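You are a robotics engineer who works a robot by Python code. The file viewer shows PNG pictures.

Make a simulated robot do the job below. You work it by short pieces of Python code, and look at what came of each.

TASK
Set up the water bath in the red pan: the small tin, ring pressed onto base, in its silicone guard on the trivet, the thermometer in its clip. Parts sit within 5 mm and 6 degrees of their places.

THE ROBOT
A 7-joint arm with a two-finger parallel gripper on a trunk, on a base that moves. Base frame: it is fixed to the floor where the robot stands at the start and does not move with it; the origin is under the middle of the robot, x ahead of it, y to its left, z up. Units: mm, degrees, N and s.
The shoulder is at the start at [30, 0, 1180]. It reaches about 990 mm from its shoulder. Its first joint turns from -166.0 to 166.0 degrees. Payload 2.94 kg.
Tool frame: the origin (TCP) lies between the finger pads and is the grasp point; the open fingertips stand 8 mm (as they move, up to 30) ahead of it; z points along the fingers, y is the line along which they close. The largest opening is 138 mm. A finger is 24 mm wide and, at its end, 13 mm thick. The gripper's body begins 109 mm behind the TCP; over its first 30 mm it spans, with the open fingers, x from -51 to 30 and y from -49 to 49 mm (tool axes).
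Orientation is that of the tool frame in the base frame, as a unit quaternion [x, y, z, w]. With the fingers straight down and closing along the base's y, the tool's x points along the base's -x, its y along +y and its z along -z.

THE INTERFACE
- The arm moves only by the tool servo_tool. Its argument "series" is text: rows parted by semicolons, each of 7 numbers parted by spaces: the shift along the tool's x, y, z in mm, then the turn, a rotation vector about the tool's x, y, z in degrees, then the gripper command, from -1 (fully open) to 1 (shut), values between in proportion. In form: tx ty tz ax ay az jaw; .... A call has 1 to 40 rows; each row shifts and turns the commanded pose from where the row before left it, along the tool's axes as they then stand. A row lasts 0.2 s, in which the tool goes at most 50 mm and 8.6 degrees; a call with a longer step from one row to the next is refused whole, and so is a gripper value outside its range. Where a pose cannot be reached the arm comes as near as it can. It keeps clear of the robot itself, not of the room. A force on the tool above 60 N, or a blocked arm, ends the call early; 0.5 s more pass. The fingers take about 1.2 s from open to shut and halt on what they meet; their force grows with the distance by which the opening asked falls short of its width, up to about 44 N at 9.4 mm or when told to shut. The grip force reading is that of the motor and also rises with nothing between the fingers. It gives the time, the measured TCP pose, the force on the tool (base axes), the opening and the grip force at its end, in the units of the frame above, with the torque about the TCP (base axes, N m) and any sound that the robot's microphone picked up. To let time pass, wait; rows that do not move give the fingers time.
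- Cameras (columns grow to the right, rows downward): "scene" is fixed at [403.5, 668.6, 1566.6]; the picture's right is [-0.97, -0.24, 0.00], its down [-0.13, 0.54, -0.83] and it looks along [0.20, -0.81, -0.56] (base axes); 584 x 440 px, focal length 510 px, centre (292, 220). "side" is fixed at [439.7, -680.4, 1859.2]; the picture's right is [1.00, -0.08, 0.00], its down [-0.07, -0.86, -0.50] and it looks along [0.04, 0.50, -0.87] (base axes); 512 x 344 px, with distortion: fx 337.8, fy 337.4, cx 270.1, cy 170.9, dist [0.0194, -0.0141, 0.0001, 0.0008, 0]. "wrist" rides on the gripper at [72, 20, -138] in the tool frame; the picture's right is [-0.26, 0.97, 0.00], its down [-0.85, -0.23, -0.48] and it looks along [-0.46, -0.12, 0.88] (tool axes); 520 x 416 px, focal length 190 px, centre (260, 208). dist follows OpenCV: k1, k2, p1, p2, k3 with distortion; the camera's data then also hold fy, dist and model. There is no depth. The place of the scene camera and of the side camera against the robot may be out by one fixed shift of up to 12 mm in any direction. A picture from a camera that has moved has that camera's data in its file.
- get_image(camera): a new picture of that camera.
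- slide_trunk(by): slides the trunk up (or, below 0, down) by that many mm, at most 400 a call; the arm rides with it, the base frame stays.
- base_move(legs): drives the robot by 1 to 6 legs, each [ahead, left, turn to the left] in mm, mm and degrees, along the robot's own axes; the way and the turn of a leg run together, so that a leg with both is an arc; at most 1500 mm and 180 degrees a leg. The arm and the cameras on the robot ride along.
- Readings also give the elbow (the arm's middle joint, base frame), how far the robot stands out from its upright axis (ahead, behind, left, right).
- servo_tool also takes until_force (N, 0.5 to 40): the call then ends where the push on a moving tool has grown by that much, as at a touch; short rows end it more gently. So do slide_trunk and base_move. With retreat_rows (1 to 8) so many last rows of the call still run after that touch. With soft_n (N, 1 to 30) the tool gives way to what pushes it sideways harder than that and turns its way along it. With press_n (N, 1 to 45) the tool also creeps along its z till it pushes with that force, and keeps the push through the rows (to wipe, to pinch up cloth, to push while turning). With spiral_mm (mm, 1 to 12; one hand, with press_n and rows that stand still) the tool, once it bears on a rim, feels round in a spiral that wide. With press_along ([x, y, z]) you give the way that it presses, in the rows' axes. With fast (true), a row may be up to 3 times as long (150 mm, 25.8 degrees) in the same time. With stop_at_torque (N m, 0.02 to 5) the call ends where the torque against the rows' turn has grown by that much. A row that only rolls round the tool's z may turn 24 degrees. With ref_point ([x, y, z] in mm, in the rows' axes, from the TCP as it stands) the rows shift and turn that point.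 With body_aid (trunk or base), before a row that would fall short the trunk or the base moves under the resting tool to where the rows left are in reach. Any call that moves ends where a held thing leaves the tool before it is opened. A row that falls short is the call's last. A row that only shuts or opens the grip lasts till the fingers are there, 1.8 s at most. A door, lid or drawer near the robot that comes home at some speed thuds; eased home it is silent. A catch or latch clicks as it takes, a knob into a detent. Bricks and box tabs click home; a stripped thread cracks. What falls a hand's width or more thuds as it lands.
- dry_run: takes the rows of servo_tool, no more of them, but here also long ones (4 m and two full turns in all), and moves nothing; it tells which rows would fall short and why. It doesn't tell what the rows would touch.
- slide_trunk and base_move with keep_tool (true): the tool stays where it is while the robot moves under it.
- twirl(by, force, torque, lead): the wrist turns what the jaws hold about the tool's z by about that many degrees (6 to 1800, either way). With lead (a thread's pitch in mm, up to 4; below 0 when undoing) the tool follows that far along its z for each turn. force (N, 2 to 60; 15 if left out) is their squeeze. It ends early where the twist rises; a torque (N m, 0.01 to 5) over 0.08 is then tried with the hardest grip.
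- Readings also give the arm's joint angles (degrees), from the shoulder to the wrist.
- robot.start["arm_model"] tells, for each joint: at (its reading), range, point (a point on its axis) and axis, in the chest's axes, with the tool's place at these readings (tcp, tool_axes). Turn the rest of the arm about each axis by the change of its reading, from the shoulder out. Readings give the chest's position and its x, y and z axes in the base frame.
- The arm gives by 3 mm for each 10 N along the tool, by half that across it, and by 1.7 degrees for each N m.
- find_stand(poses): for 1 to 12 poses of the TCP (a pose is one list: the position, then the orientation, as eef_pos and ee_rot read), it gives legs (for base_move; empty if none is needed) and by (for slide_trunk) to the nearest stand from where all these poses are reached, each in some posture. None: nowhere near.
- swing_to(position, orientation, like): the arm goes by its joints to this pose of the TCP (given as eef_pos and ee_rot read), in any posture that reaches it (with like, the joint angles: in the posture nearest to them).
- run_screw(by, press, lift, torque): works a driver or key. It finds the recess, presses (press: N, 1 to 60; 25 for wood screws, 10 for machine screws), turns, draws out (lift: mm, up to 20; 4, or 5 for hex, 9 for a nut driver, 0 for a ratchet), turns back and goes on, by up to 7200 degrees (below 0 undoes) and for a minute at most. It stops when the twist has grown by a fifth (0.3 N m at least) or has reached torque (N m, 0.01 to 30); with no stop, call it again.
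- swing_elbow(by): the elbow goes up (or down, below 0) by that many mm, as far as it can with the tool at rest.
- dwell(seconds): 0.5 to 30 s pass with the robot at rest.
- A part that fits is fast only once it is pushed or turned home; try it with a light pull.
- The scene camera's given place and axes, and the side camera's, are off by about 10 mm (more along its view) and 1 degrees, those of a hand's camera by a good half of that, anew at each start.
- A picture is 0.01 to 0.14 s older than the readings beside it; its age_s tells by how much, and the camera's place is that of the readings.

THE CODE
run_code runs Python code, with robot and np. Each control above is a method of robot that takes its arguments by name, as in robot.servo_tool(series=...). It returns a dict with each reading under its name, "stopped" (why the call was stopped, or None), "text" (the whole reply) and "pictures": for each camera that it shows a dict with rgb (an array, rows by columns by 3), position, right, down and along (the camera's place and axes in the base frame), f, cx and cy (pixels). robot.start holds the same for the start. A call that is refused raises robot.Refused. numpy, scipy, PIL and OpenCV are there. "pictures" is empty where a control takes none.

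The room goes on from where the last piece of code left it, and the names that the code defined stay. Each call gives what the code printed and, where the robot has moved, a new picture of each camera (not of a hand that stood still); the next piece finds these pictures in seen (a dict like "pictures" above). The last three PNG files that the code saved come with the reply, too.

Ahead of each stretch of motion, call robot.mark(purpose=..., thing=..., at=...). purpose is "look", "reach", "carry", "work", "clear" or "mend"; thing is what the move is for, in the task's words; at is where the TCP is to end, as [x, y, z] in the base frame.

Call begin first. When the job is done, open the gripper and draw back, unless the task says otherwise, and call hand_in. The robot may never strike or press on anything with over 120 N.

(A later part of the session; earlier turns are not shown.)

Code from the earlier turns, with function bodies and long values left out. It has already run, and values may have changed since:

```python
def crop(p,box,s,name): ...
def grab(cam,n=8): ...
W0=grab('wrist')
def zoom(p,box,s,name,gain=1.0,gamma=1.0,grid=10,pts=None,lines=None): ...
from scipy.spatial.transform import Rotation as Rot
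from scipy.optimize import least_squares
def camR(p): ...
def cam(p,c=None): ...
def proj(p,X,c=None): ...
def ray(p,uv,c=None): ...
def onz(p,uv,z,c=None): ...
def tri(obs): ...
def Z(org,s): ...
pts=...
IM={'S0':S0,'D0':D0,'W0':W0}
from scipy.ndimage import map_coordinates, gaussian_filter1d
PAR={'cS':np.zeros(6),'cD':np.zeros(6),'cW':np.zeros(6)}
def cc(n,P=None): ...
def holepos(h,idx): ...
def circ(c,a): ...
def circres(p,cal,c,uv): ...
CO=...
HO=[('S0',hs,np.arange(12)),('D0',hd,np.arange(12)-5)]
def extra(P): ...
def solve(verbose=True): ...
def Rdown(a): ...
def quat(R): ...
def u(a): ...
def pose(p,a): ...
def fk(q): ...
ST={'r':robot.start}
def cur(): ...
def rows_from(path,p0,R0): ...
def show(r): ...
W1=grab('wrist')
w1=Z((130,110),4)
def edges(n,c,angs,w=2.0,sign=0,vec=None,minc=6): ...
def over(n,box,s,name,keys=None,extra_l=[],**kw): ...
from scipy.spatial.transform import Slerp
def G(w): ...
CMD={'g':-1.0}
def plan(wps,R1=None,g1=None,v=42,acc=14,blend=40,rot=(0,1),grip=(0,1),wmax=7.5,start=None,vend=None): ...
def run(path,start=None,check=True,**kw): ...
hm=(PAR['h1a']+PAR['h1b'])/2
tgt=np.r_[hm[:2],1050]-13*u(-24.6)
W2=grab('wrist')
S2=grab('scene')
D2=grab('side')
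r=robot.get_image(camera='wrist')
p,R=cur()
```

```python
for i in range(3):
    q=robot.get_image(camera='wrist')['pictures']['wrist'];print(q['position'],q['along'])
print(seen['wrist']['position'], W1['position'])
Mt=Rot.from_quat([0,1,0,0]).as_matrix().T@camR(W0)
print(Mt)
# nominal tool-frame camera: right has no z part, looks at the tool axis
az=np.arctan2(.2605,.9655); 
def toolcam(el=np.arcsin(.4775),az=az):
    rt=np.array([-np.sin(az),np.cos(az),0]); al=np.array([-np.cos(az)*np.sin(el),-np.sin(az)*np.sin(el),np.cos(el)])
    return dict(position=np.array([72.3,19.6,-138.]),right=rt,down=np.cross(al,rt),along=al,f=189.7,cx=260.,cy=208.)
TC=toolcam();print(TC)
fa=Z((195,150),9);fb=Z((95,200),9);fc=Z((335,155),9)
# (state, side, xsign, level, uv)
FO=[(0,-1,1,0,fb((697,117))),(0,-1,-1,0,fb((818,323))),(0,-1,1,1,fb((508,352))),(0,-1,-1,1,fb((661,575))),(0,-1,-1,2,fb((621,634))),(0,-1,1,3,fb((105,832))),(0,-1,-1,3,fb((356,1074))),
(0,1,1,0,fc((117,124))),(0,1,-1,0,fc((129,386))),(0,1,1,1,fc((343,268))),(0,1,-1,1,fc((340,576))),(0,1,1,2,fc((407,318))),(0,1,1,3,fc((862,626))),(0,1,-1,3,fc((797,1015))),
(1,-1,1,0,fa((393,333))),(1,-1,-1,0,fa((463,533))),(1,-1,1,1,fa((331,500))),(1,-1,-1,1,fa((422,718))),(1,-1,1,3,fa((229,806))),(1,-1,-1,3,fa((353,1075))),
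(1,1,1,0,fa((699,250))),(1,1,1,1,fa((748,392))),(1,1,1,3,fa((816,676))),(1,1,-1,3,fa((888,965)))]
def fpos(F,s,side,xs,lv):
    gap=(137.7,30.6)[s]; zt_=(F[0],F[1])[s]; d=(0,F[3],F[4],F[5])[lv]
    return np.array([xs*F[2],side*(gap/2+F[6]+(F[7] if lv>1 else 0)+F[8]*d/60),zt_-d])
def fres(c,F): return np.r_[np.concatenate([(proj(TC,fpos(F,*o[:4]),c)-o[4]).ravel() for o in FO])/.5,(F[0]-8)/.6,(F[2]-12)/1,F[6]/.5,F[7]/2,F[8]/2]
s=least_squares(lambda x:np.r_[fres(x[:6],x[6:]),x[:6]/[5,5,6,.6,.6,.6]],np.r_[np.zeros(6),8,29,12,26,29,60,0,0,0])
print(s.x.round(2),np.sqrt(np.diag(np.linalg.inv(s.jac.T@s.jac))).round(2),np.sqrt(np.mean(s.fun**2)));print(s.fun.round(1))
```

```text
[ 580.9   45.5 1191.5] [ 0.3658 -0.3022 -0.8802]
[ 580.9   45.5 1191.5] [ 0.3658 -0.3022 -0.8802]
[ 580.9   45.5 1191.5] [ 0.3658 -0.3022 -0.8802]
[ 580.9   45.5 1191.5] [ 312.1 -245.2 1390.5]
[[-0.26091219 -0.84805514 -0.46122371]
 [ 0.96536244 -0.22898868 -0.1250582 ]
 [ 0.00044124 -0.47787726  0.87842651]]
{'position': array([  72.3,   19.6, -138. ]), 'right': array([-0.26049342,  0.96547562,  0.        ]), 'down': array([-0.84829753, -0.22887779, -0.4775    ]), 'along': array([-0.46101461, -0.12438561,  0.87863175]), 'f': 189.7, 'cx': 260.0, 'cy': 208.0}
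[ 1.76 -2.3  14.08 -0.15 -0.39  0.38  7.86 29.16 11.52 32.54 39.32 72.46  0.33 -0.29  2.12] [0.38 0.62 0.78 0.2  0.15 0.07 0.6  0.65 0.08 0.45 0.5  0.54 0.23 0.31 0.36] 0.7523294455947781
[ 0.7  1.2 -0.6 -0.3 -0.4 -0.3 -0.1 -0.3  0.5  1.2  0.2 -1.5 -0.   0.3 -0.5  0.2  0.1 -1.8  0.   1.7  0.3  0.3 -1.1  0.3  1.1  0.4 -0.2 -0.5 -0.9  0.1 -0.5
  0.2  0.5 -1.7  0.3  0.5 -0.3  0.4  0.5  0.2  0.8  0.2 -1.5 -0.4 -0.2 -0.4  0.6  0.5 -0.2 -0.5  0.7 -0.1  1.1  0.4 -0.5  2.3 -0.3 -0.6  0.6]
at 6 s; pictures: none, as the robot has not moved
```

```python
w2=Z((0,0),2.6); PAR['jW2']=np.zeros(6)
def blob(p,uv,r=5):
    out=[]
    for q in uv:
        for it in range(2):
            x,y=int(round(q[0])),int(round(q[1])); a=p['f32'][y-r:y+r+1,x-r:x+r+1].mean(2); bg=np.percentile(a,75)
            w=np.clip(bg*.85-a,0,None); yy,xx=np.mgrid[-r:r+1,-r:r+1]; q=np.array([x+(w*xx).sum()/w.sum(),y+(w*yy).sum()/w.sum()])
        out.append(q)
    return np.array(out)
hw2=blob(W2,w2((831,284),(893,283),(938,317),(955,371),(940,427),(903,471),(853,495),(738,428),(741,372),(774,317)))
pr=proj(W2,holepos(PAR['holes'],np.arange(12)),cc('W2')); idx=[int(np.argmin(np.linalg.norm(pr-h,axis=1))) for h in hw2];print(idx)
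HO.append(('W2',hw2,np.array(idx)))
pts['pa'].append(('W2',fa((634,686))));pts['pb'].append(('W2',fa((533,341))));pts['pc'].append(('W2',w2((253,686))));pts['pd'].append(('W2',w2((186,610))))
pts['h2a'].append(('W2',w2((1120,412))));pts['h2b'].append(('W2',w2((1126,346))))
CO['panin'].append(('W2',w2((197,525),(215,450),(280,400),(350,388),(450,403),(530,445),(580,490),(225,610),(290,685),(370,732),(440,747))))
CO['guard'].append(('W2',w2((60,524),(140,585),(189,660),(160,705),(100,712),(30,694))))
CO['ring'].append(('W2',w2((40,743),(120,763),(180,805),(203,850),(150,878),(80,868),(20,843))))
CO['crust'].append(('W2',w2((903,575),(925,520),(980,472),(1040,457),(1100,480),(1122,540),(1080,615),(990,652),(930,635))))
s2=Z((190,130),6)
p2,R2=cur()
FS=[((1,-1,1,0),s2((424,695))),((1,-1,-1,0),s2((361,662))),((1,-1,-1,1),s2((362,572))),((1,-1,-1,2),s2((360,552))),((1,-1,-1,3),s2((357,458))),((1,-1,1,3),s2((421,488)))]
PAR['F']=s.x[6:].copy(); PAR['jT2']=np.zeros(6); PAR['f']=np.zeros(3)
_proj,_ray=proj,ray
def fscale(p,c):
    if c is not None and len(c)>6:
        p={k:v for k,v in p.items()}; p['f']=p['f']*(1+c[6]/100)
        if 'fy' in p: p['fy']=p['fy']*(1+c[6]/100)
    return p
def proj(p,X,c=None): return _proj(fscale(p,c),X,c)
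def ray(p,uv,c=None): return _ray(fscale(p,c),uv,c)
def cc(n,P=None):
    P=P or PAR; c=P['c'+n[0]]
    return np.r_[c+P['j'+n] if 'j'+n in P else c,P['f']['SDW'.index(n[0])]]
FSIG=[1.0]
EXTRA=[extra,lambda P:fres(cc('W',P),P['F']),lambda P:P['f']/FSIG[0],
  lambda P:np.concatenate([(proj(S2,p2+P['jT2'][:3]+R2@fpos(P['F'],*o),cc('S',P))-uv).ravel()/.5 for o,uv in FS])]
def solve(verbose=True,free=None):
    keys=[k for k in PAR if free is None or k in free]; sz=[len(PAR[k]) for k in keys]; off=np.r_[0,np.cumsum(sz)]
    un=lambda x:{k:x[off[i]:off[i+1]] for i,k in enumerate(keys)}
    def res(x):
        P=dict(PAR);P.update(un(x)); r=[P['cS']/[9,9,14,.7,.7,.7],P['cD']/[9,9,14,.7,.7,.7],P['cW']/[3.5,3.5,8,.4,.4,.4]]
        for k in P:
            if k[0]=='j': r.append(P[k]/[1,1,1,.08,.08,.08])
        for k,v in pts.items():
            for n,uv in v: r.append((proj(IM[n],P[k],cc(n,P))-uv).ravel()/.8)
        for n,uv,idx in HO: r.append((proj(IM[n],holepos(P['holes'],idx),cc(n,P))-uv).ravel()/.35)
        for k,v in CO.items():
            for n,uv in v: r.append(circres(IM[n],cc(n,P),P[k],uv)/.5/max(1,np.sqrt(len(uv)/20)))
        r+=[e(P) for e in EXTRA]; return np.concatenate(r)
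    s=least_squares(res,np.concatenate([PAR[k] for k in keys]),loss='soft_l1',f_scale=2.5,x_scale='jac',max_nfev=15)
    PAR.update({k:v.copy() for k,v in un(s.x).items()})
    sd=un(np.sqrt(np.diag(np.linalg.pinv(s.jac.T@s.jac))))
    print('rms',np.sqrt(np.mean(s.fun**2)),'cost',s.cost)
    if verbose:
        for k in keys:
            if verbose is True or k in verbose: print(k,PAR[k].round(2 if k[0] in 'cjf' else 1),'+-',sd[k].round(1))
solve()
```

```text
[5, 6, 7, 8, 9, 10, 11, 2, 3, 4]
rms 0.8312840634546635 cost 148.6601336309169
cS [-16.26  -7.92  -2.95  -0.99   1.22  -0.24] +- [2.7 2.6 7.3 0.1 0.2 0.1]
cD [12.17 -2.82  6.02  0.56 -0.49 -0.02] +- [4.7 4.4 7.5 0.2 0.3 0.2]
cW [ 1.78 -1.65 14.04  0.12 -0.41  0.29] +- [0.3 0.4 0.8 0.1 0.1 0.1]
dial [837.4 -41.3 959.2] +- [1.9 1.7 2.1]
clip [ 719.08 -222.76  950.53] +- [1.8 1.7 2.2]
h1a [673.1 -14.1 966.3] +- [1.6 1.7 1.5]
h1b [644.   -1.2 966.3] +- [1.5 1.7 1.5]
h2a [748.8 155.2 966.3] +- [1.4 1.4 1.5]
h2b [721.6 165.7 966.3] +- [1.4 1.4 1.5]
pa [714.7 -54.5 937.1] +- [1.4 1.3 1.5]
pb [656.5 -27.5 936.9] +- [1.4 1.3 1.6]
pc [ 589.  -326.4  937.2] +- [1.4 1.6 1.5]
pd [ 531.8 -299.6  937.1] +- [1.3 1.5 1.5]
holes [697.4  76.  888.1  62.1 -54.9] +- [1.  1.1 1.5 0.3 0.2]
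panin [ 621.9 -177.   944.8  122.5] +- [1.  0.9 1.3 0.4]
guard [ 472.4 -388.5  928.5   85.6] +- [1.2 1.1 1.4 0.3]
ring [ 575.5 -535.   949.7   81.4] +- [1.3 1.5 1.5 0.4]
crust [867.17 105.84 889.21  73.2 ] +- [1.5 1.4 1.7 0.4]
ringb [ 575.5 -535.   882.3   77.8] +- [1.3 1.5 1.8 1.3]
guardb [ 472.4 -388.5  882.3   81.9] +- [1.2 1.1 1.7 1. ]
baseb [867.2 105.9 882.2  76.9] +- [1.6 1.4 1.7 0.9]
jW0 [-0.46 -0.91 -0.18  0.03 -0.02  0.01] +- [0.9 0.9 0.9 0.1 0.1 0.1]
jW1 [ 0.66 -0.35  0.46  0.06  0.04 -0.05] +- [0.8 0.8 0.9 0.1 0.1 0.1]
jW2 [ 0.62  0.9  -0.   -0.04 -0.03 -0.03] +- [0.8 0.7 0.8 0.1 0.1 0.1]
F [ 7.9 29.3 11.5 32.8 39.7 72.8  0.5 -0.3  1.9] +- [0.6 0.7 0.1 0.4 0.5 0.5 0.2 0.3 0.4]
jT2 [-0.42 -0.46  0.34 -0.   -0.    0.  ] +- [0.8 0.9 0.9 0.1 0.1 0.1]
f [ 0.16  0.04 -0.21] +- [0.7 0.8 0.4]
at 6 s; pictures: none, as the robot has not moved
```

```python
h=PAR['holes']
def loop(c,yaw,r,hw,ztop,zb,cr=6):
    L=[(-hw,z) for z in np.arange(zb,ztop-cr,3)]+[(-hw+cr-cr*np.cos(a),ztop-cr+cr*np.sin(a)) for a in np.linspace(0,np.pi/2,4)]+[(x,ztop) for x in np.arange(-hw+cr,0,3)]
    L+=[(-x,z) for x,z in L]
    return np.array([np.r_[c[:2],z]+r*u(yaw)+x*u(yaw+90) for x,z in L])
EL=[loop(h,65.1,92,18,966,895),loop(h,245.1,92,18,966,895),circ([h[0],h[1],896,94],np.arange(0,360,3)),circ([h[0],h[1],888,84],np.arange(0,360,3))]
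over('W2',(250,70,445,260),6,'a.png',keys=['crust','baseb'],extra_l=EL,gain=2)
over('S0',(140,255,270,380),8,'b.png',keys=[],extra_l=EL,gain=2)
zoom(W2,(250,70,445,260),6,'c.png',gain=2.3)
```

```text
at 6 s; pictures: a.png, b.png, c.png
```

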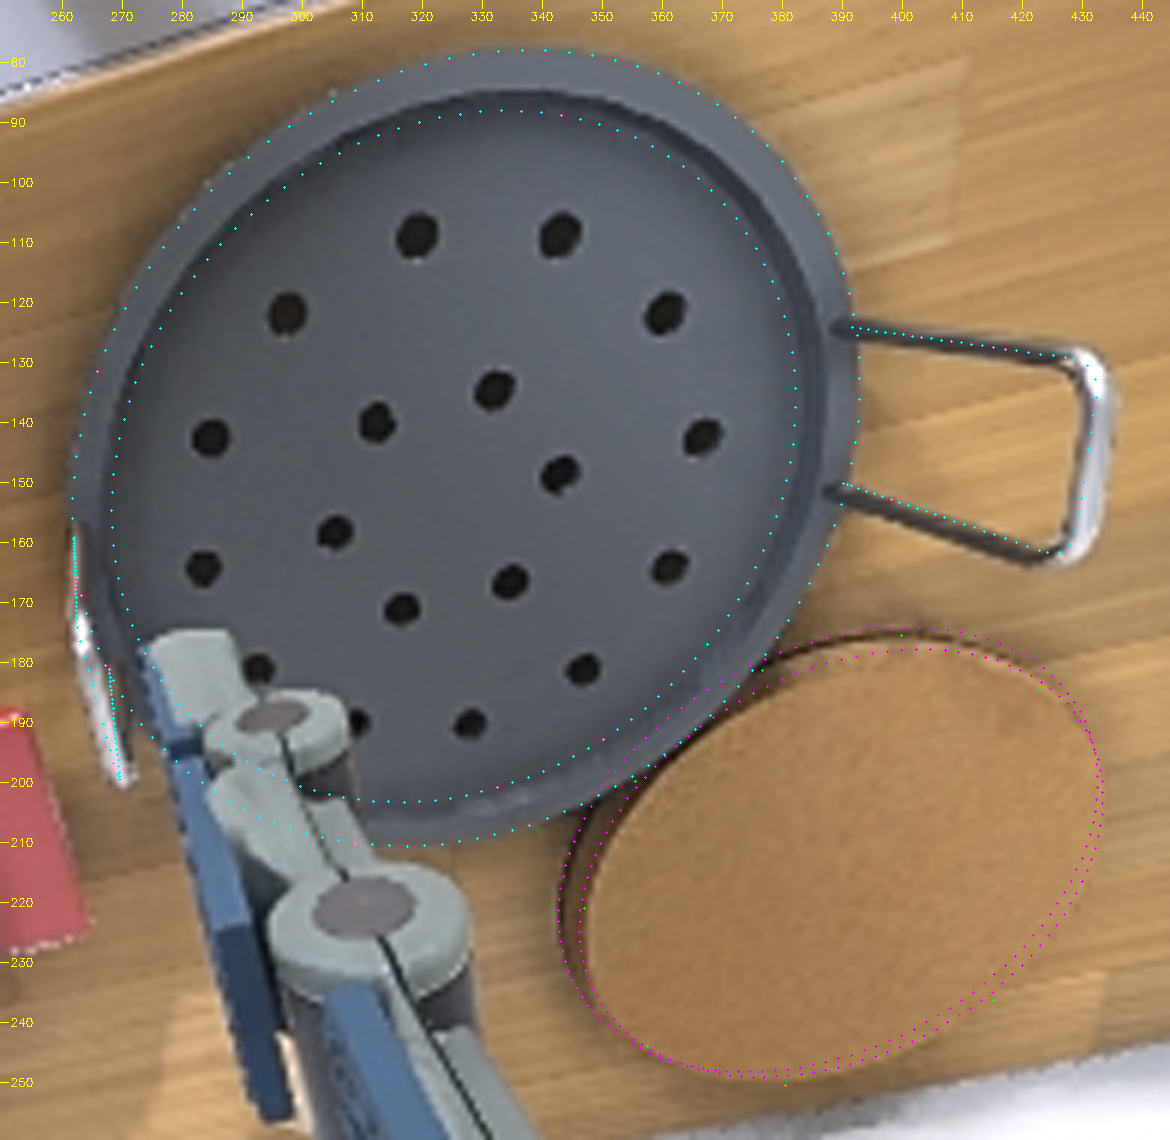

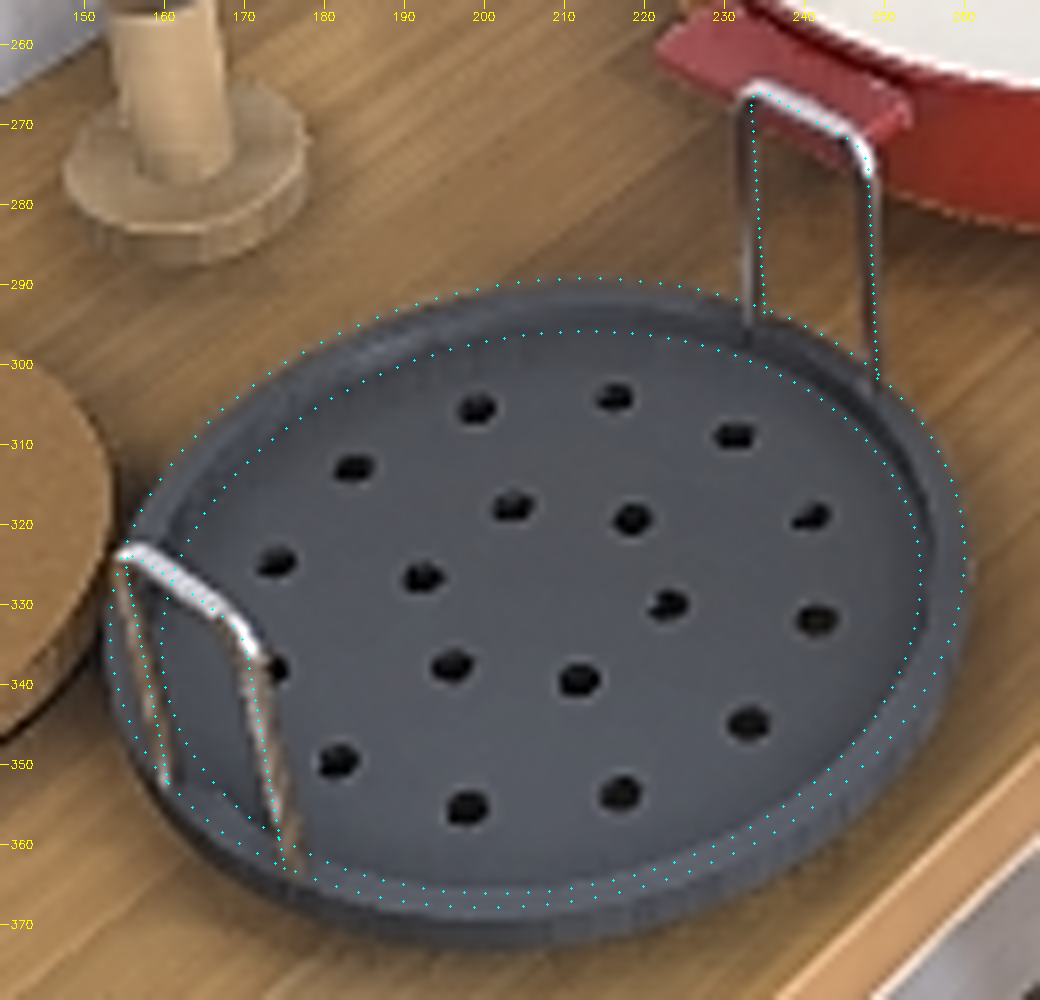

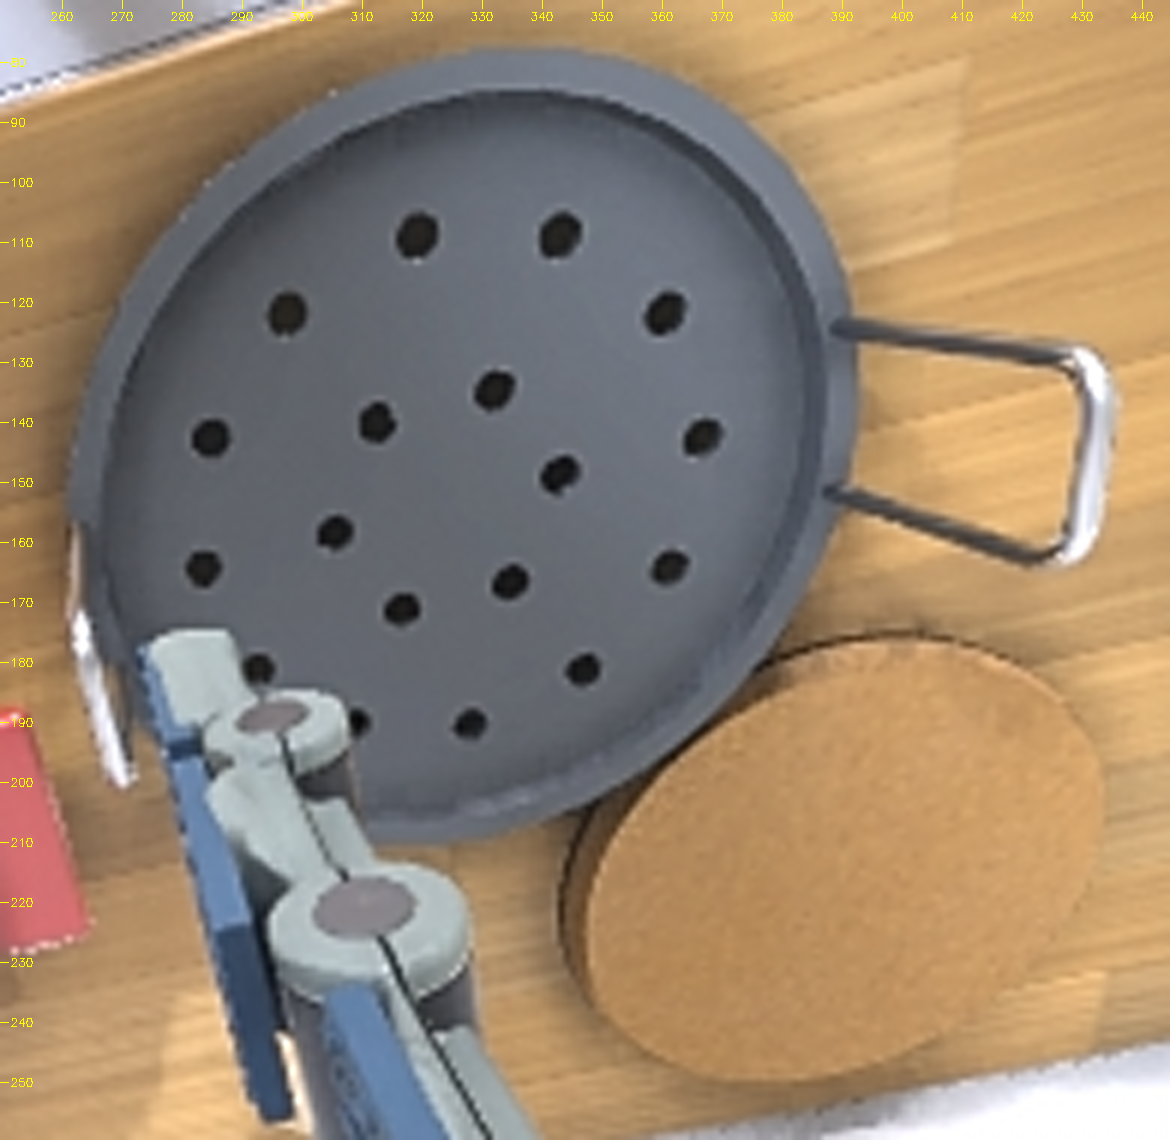

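```python
TCp=np.array([72.3,19.6,-138.3]); TCR=camR(TC)
def campose(p):
    R=camR(p)@TCR.T; return p['position']-R@TCp,R
def raw(): 
    r=ST['r']; return np.array(r['eef_pos'],float),Rot.from_quat(r['ee_rot']).as_matrix()
EST={}
def fuse(pred=None):
    a,Ra=raw(); b,Rb=campose(robot.get_image(camera='wrist')['pictures']['wrist'])
    L=[a,b]+([pred[0]] if pred else []); EST['p']=np.mean(L,0); EST['R']=Rot.from_matrix([Ra,Rb]).mean().as_matrix()
    print('  eef',a,'cam',b.round(1),'aim',None if not pred else pred[0].round(1),'z-axis',EST['R'][:,2].round(4),'yaw',np.degrees(np.arctan2(EST['R'][1,1],EST['R'][0,1])).round(2))
def cur(): return EST['p'].copy(),EST['R'].copy()
def run(path,check=True,free=True,**kw):
    p0,R0=cur(); ser=rows_from(path,p0,R0)
    if check:
        t=robot.dry_run(series=ser)['text']
        if 'every row is in reach' not in t: raise RuntimeError('DRY: '+t)
    r=show(robot.servo_tool(series=ser,**kw)); CMD.update(p=path[-1][0],R=path[-1][1],g=path[-1][2])
    fuse(path[-1] if free and not r['stopped'] else None); return r
def jaw(g,n=1):
    p,R=cur(); return run([(p,R,g)]*n,check=False)
def mark(purpose,thing,at): robot.mark(purpose=purpose,thing=thing,at=[float(round(x)) for x in at])
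fuse()
gp=np.r_[h[:2],972]-92*u(65.2)-12*u(-24.8)
mark('reach','trivet',gp)
run(plan([gp+[0,0,45],gp],Rdown(65.2),G(18),v=22,acc=8,blend=12,grip=(0,.5)))
W3=grab('wrist',4);IM['W3']=W3;S3=grab('scene',4);IM['S3']=S3
over('W3',(190,120,350,290),6,'a.png',keys=[],extra_l=EL,gain=2)
zoom(S3,(205,225,285,315),10,'b.png',gain=1.8)
```

```text
eef [ 640.    -3.1 1052.2] cam [ 638.2   -2.  1052.9] aim None z-axis [-0.0021  0.0015 -1.    ] yaw 65.5
{'stopped': None, 't': 7.4, 'eef_pos': [649.8, -3.9, 976.8], 'ee_rot': [0.216, 0.976, 0.0, 0.001], 'ft_force': [-0.8, -0.5, 13.4], 'ft_torque': [-0.05, 0.21, 0.03], 'finger_gap': 21.4, 'finger_force': 8.6, 'joint angles': [-11.1, 25.1, -16.1, 115.5, 10.5, 40.6, 13.3]}
  >> joints allow a turn about the tool's z of: [200.0, -250.0]
  eef [649.8  -3.9 976.8] cam [649.8  -3.7 977.9] aim [647.9  -2.5 972. ] z-axis [ 0.002   0.0002 -1.    ] yaw 65.01
at 7 s; pictures: scene, wrist, side, a.png, b.png
```

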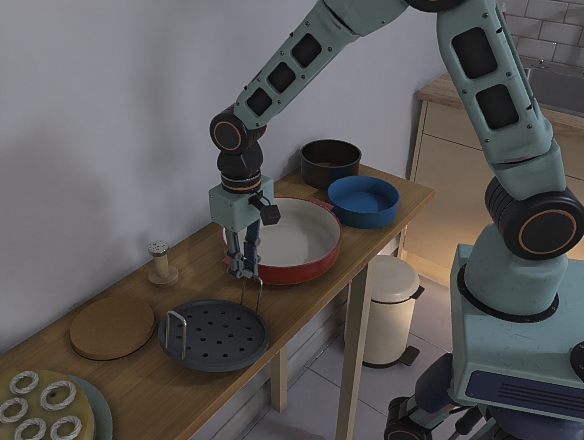

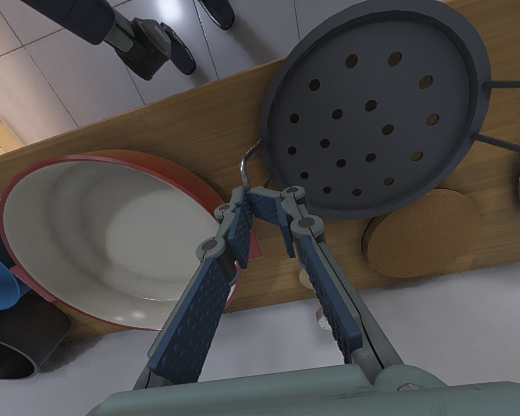

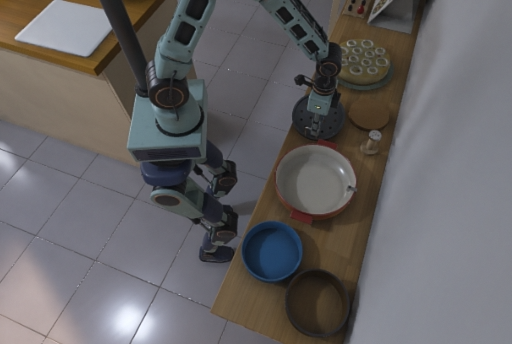

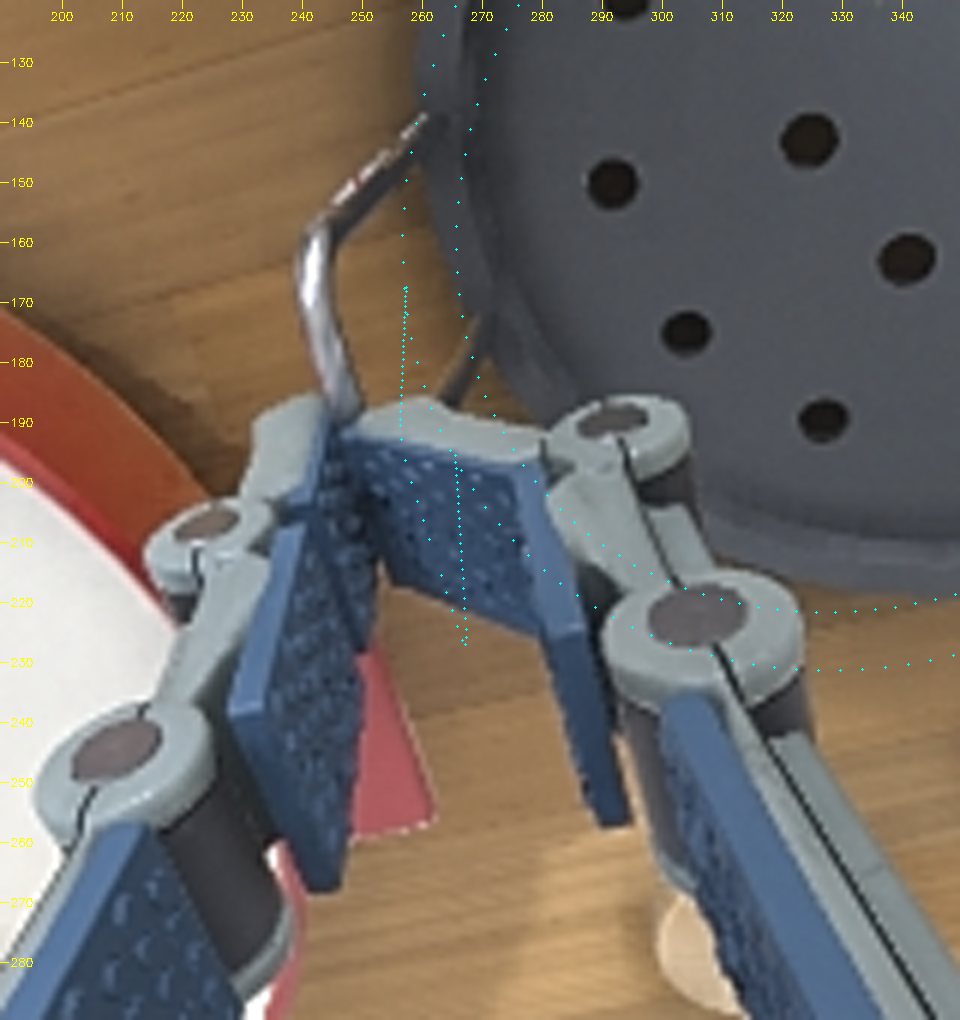

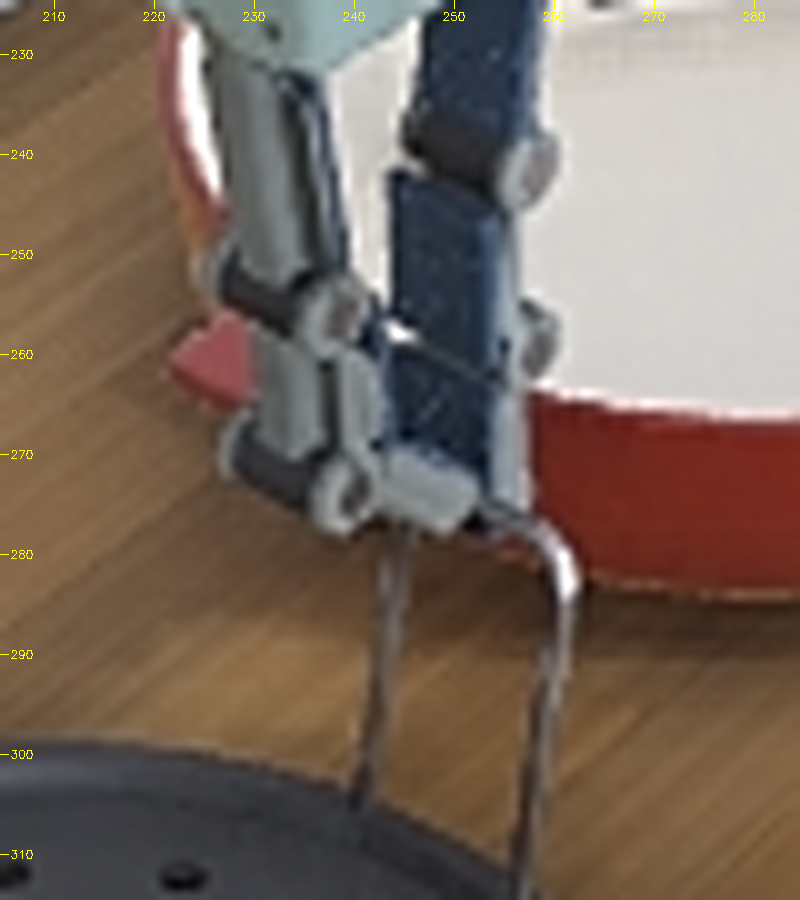

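```python
D3=grab('side',4);IM['D3']=D3
over('W3',(190,0,520,300),4,'a.png',keys=['crust','panin'],extra_l=EL,gain=2,grid=20)
over('S3',(130,220,320,400),6,'b.png',keys=['panin'],extra_l=EL,gain=2)
over('D3',(275,80,385,170),10,'c.png',keys=[],extra_l=[],gain=2)
```

```text
at 7 s; pictures: a.png, b.png, c.png
```

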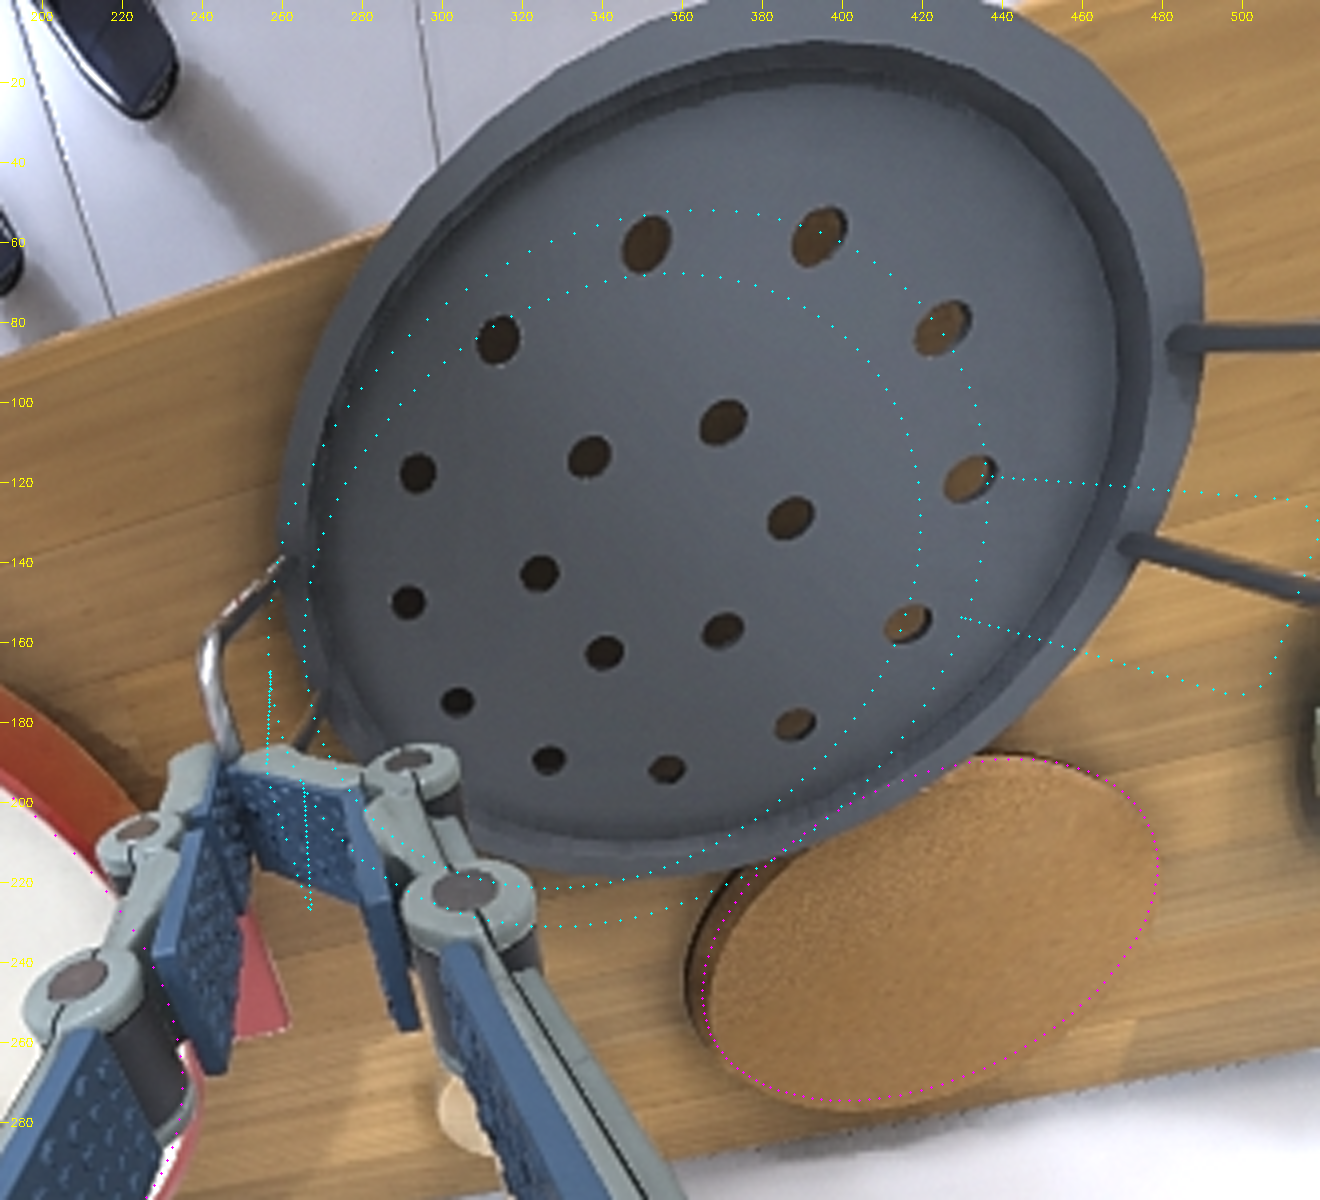

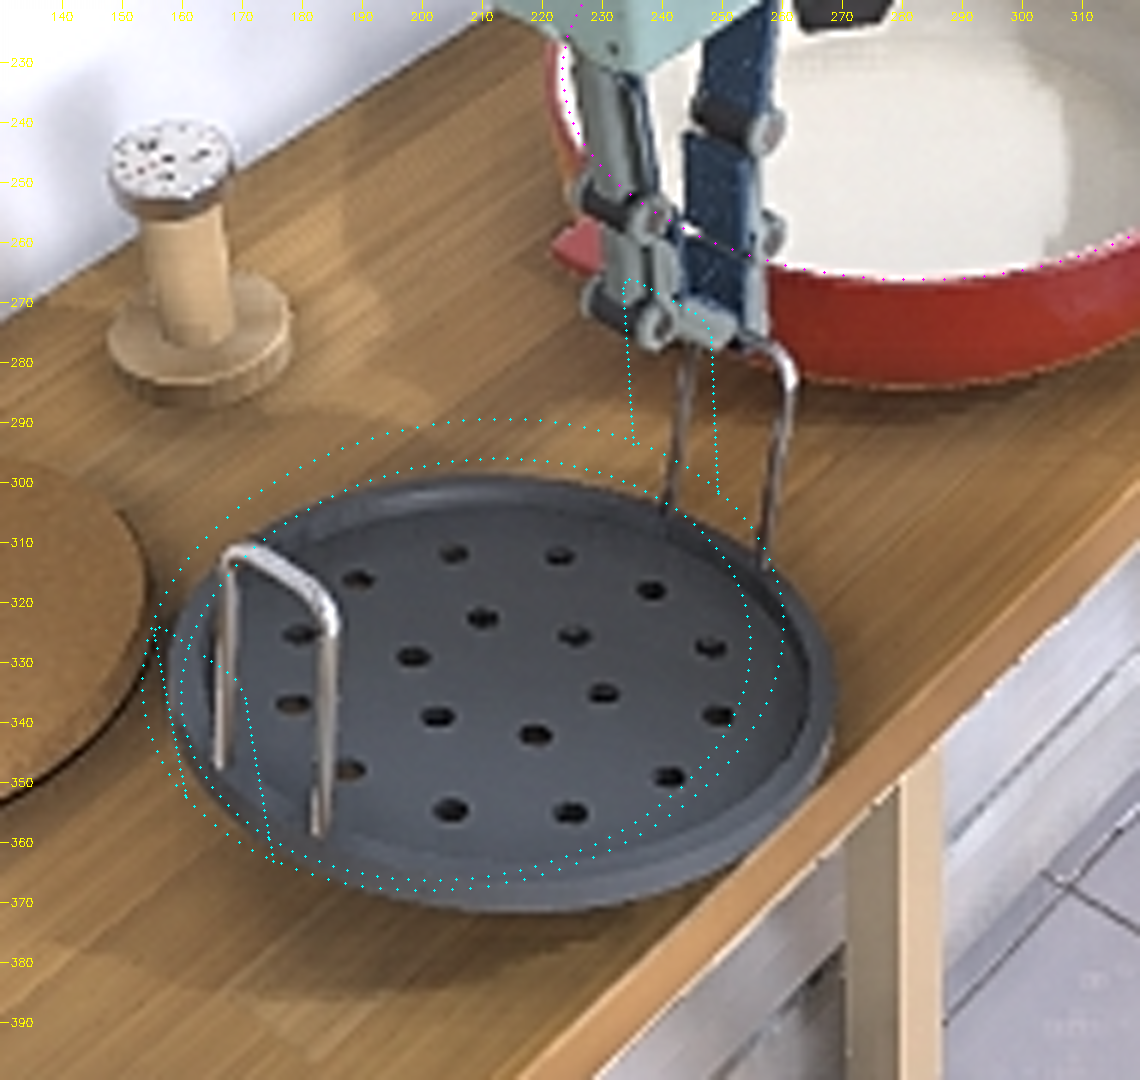

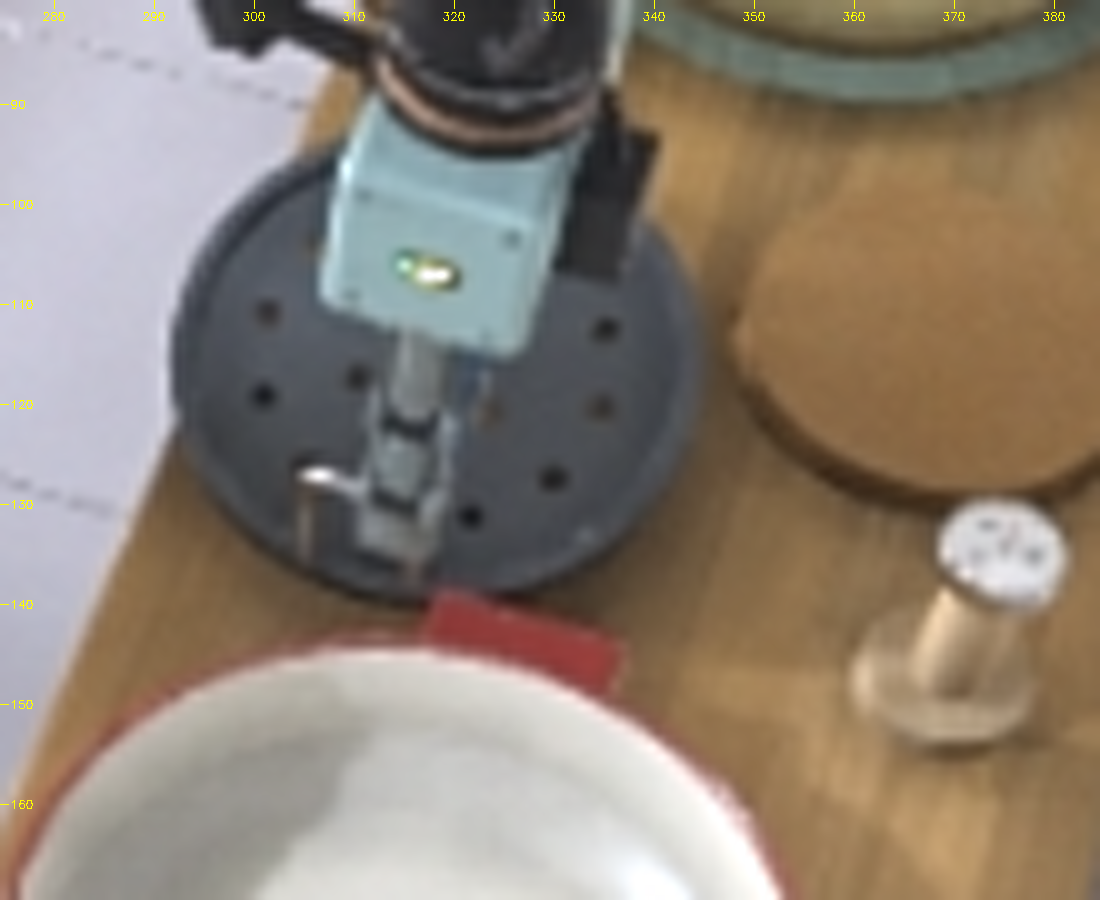

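```python
print(ST['r']['text'])
w3=Z((190,0),4); s3=Z((130,220),6)
hw3=w3((646,243),(819,236),(943,327),(970,478),(908,622),(796,724),(667,768),(548,759),(457,702),(408,602),(418,473),(498,339))
hs3=s3((454,553),(560,555),(652,591),(711,647),(720,715),(669,776),(571,812),(451,810),(349,769),(293,704),(300,635),(358,579))
HL=holepos(np.r_[0,0,0,h[3:]],np.arange(12))
def fit_triv(obs,x0):
    f=lambda x:np.concatenate([(proj(IM[n],x[:3]+Rot.from_rotvec(np.radians(x[3:])).apply(HL[np.array(i)%12]),cc(n))-uv).ravel() for n,uv,i in obs])
    s=least_squares(f,x0);print('rms',np.sqrt(np.mean(s.fun**2)).round(2),s.x.round(2));return s.x
x=fit_triv([('W3',hw3,np.arange(12)+5)],np.r_[h[:3],0,0,0])
x=fit_triv([('W3',hw3,np.arange(12)+5),('S3',hs3,np.arange(12))],np.r_[h[:3],0,0,0])
Rt=Rot.from_rotvec(np.radians(x[3:]));N=np.array([u(-24.8),u(65.2),[0,0,1]])
print('rot in n,t,z',N@x[3:],'shift',N@(x[:3]-h[:3]))
for nm,q in (('top',-92*u(65.2)+[0,0,78]),('foot',-92*u(65.2)+[0,0,-6])): print(nm,N@(x[:3]+Rt.apply(q)-h[:3]-q),x[:3]+Rt.apply(q))
g_=CMD['g'];CMD['g']=G(30)
for q in plan([gp+[0,0,45],gp],Rdown(65.2),G(18),v=22,acc=8,blend=12,grip=(0,.5),start=(np.array([639.1,-2.5,1052.5]),Rdown(65.5))): print((N@(q[0]-gp)).round(1),round((1-q[2])*69,1))
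CMD['g']=g_
```

```text
t: 7.4
eef_pos: [649.8, -3.9, 976.8]
ee_rot: [0.216, 0.976, 0.0, 0.001]
ft_force: [-0.8, -0.5, 13.4]
ft_torque: [-0.05, 0.21, 0.03]
finger_gap: 21.4
finger_force: 8.6
joint angles: [-11.1, 25.1, -16.1, 115.5, 10.5, 40.6, 13.3]
elbow: [396.5, 40.0, 1491.7]
joints allow a turn about the tool's z of: [200.0, -250.0]
trunk travel left (down, up): [-400.0, 53.0]
robot x, y, heading: [188.4, 12.6, -0.1]
stands out: [514.0, 283.0, 283.0, 283.0]
chest position: [187.7, 14.2, 1180.2]
chest axes: [[1.0, -0.0016, 0.0008], [0.0016, 1.0, 0.0], [-0.0008, 0.0, 1.0]]
rms 0.13 [678.65  95.39 905.27  12.36  -5.23   0.04]
rms 0.59 [678.16  95.4  905.03  12.38  -5.27   0.06]
rot in n,t,z [13.44628161  0.4070987   0.06229136] shift [-25.58455711   9.51364479  16.97793582]
top [-25.0027702   -6.10160576  -6.55538286] [633.55210063  -2.53747011 959.50002705]
foot [-25.60480638  13.43072517  -4.25070464] [641.19846262  15.44606534 877.80470527]
[-6.6 -3.1 74.3] 28.1
[-3.5 -1.6 60.5] 23.9
[-0.3 -0.1 40.7] 18.0
[ 0.   0.  20.7] 18.0
[0.  0.  6.4] 18.0
[0. 0. 0.] 18.0
at 7 s; pictures: none, as the robot has not moved
```

```python
fuse(); p,R=cur()
mark('mend','trivet',p+[0,0,32]+5*u(65.2))
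path=[(p+[0,0,dz]+dt*u(65.2),R,G(w)) for dz,dt,w in ((3,0,18),(6,0,18),(9,0,18),(12,0,18),(15,0,18),(18,0,18),(21,0,18),(24,0,18),(27,0,18),(31,1,18),(35,4,26),(37,7,34))]
run(path,free=False)
def look(k,n=4,side=False):
    IM['W%s'%k]=grab('wrist',n);IM['S%s'%k]=grab('scene',n)
    if side: IM['D%s'%k]=grab('side',n)
look(4)
over('W4',(190,0,520,300),4,'a.png',keys=['crust','panin'],extra_l=EL,gain=2,grid=20)
over('S4',(130,200,320,400),6,'b.png',keys=['panin'],extra_l=EL,gain=2)
```

```text
eef [649.8  -3.9 976.8] cam [649.8  -3.7 977.9] aim None z-axis [ 0.002   0.0002 -1.    ] yaw 65.01
{'stopped': 'stopped in row 6: the held thing left the tool; the commanded pose is now the measured one', 't': 8.7, 'eef_pos': [647.8, -3.4, 987.2], 'ee_rot': [0.216, 0.976, 0.001, 0.001], 'ft_force': [0.7, -0.1, 2.5], 'ft_torque': [0.0, 0.05, -0.05], 'finger_gap': 18.1, 'finger_force': 0.2, 'joint angles': [-11.5, 23.5, -16.3, 115.8, 10.0, 41.8, 13.8]}
  >> joints allow a turn about the tool's z of: [200.0, -250.0]
  >> stopped in row 6: the held thing left the tool; the commanded pose is now the measured one
  eef [647.8  -3.4 987.2] cam [645.8  -2.7 987.5] aim None z-axis [ 0.0018  0.0032 -1.    ] yaw 65.0
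at 9 s; pictures: scene, wrist, side, a.png, b.png
```

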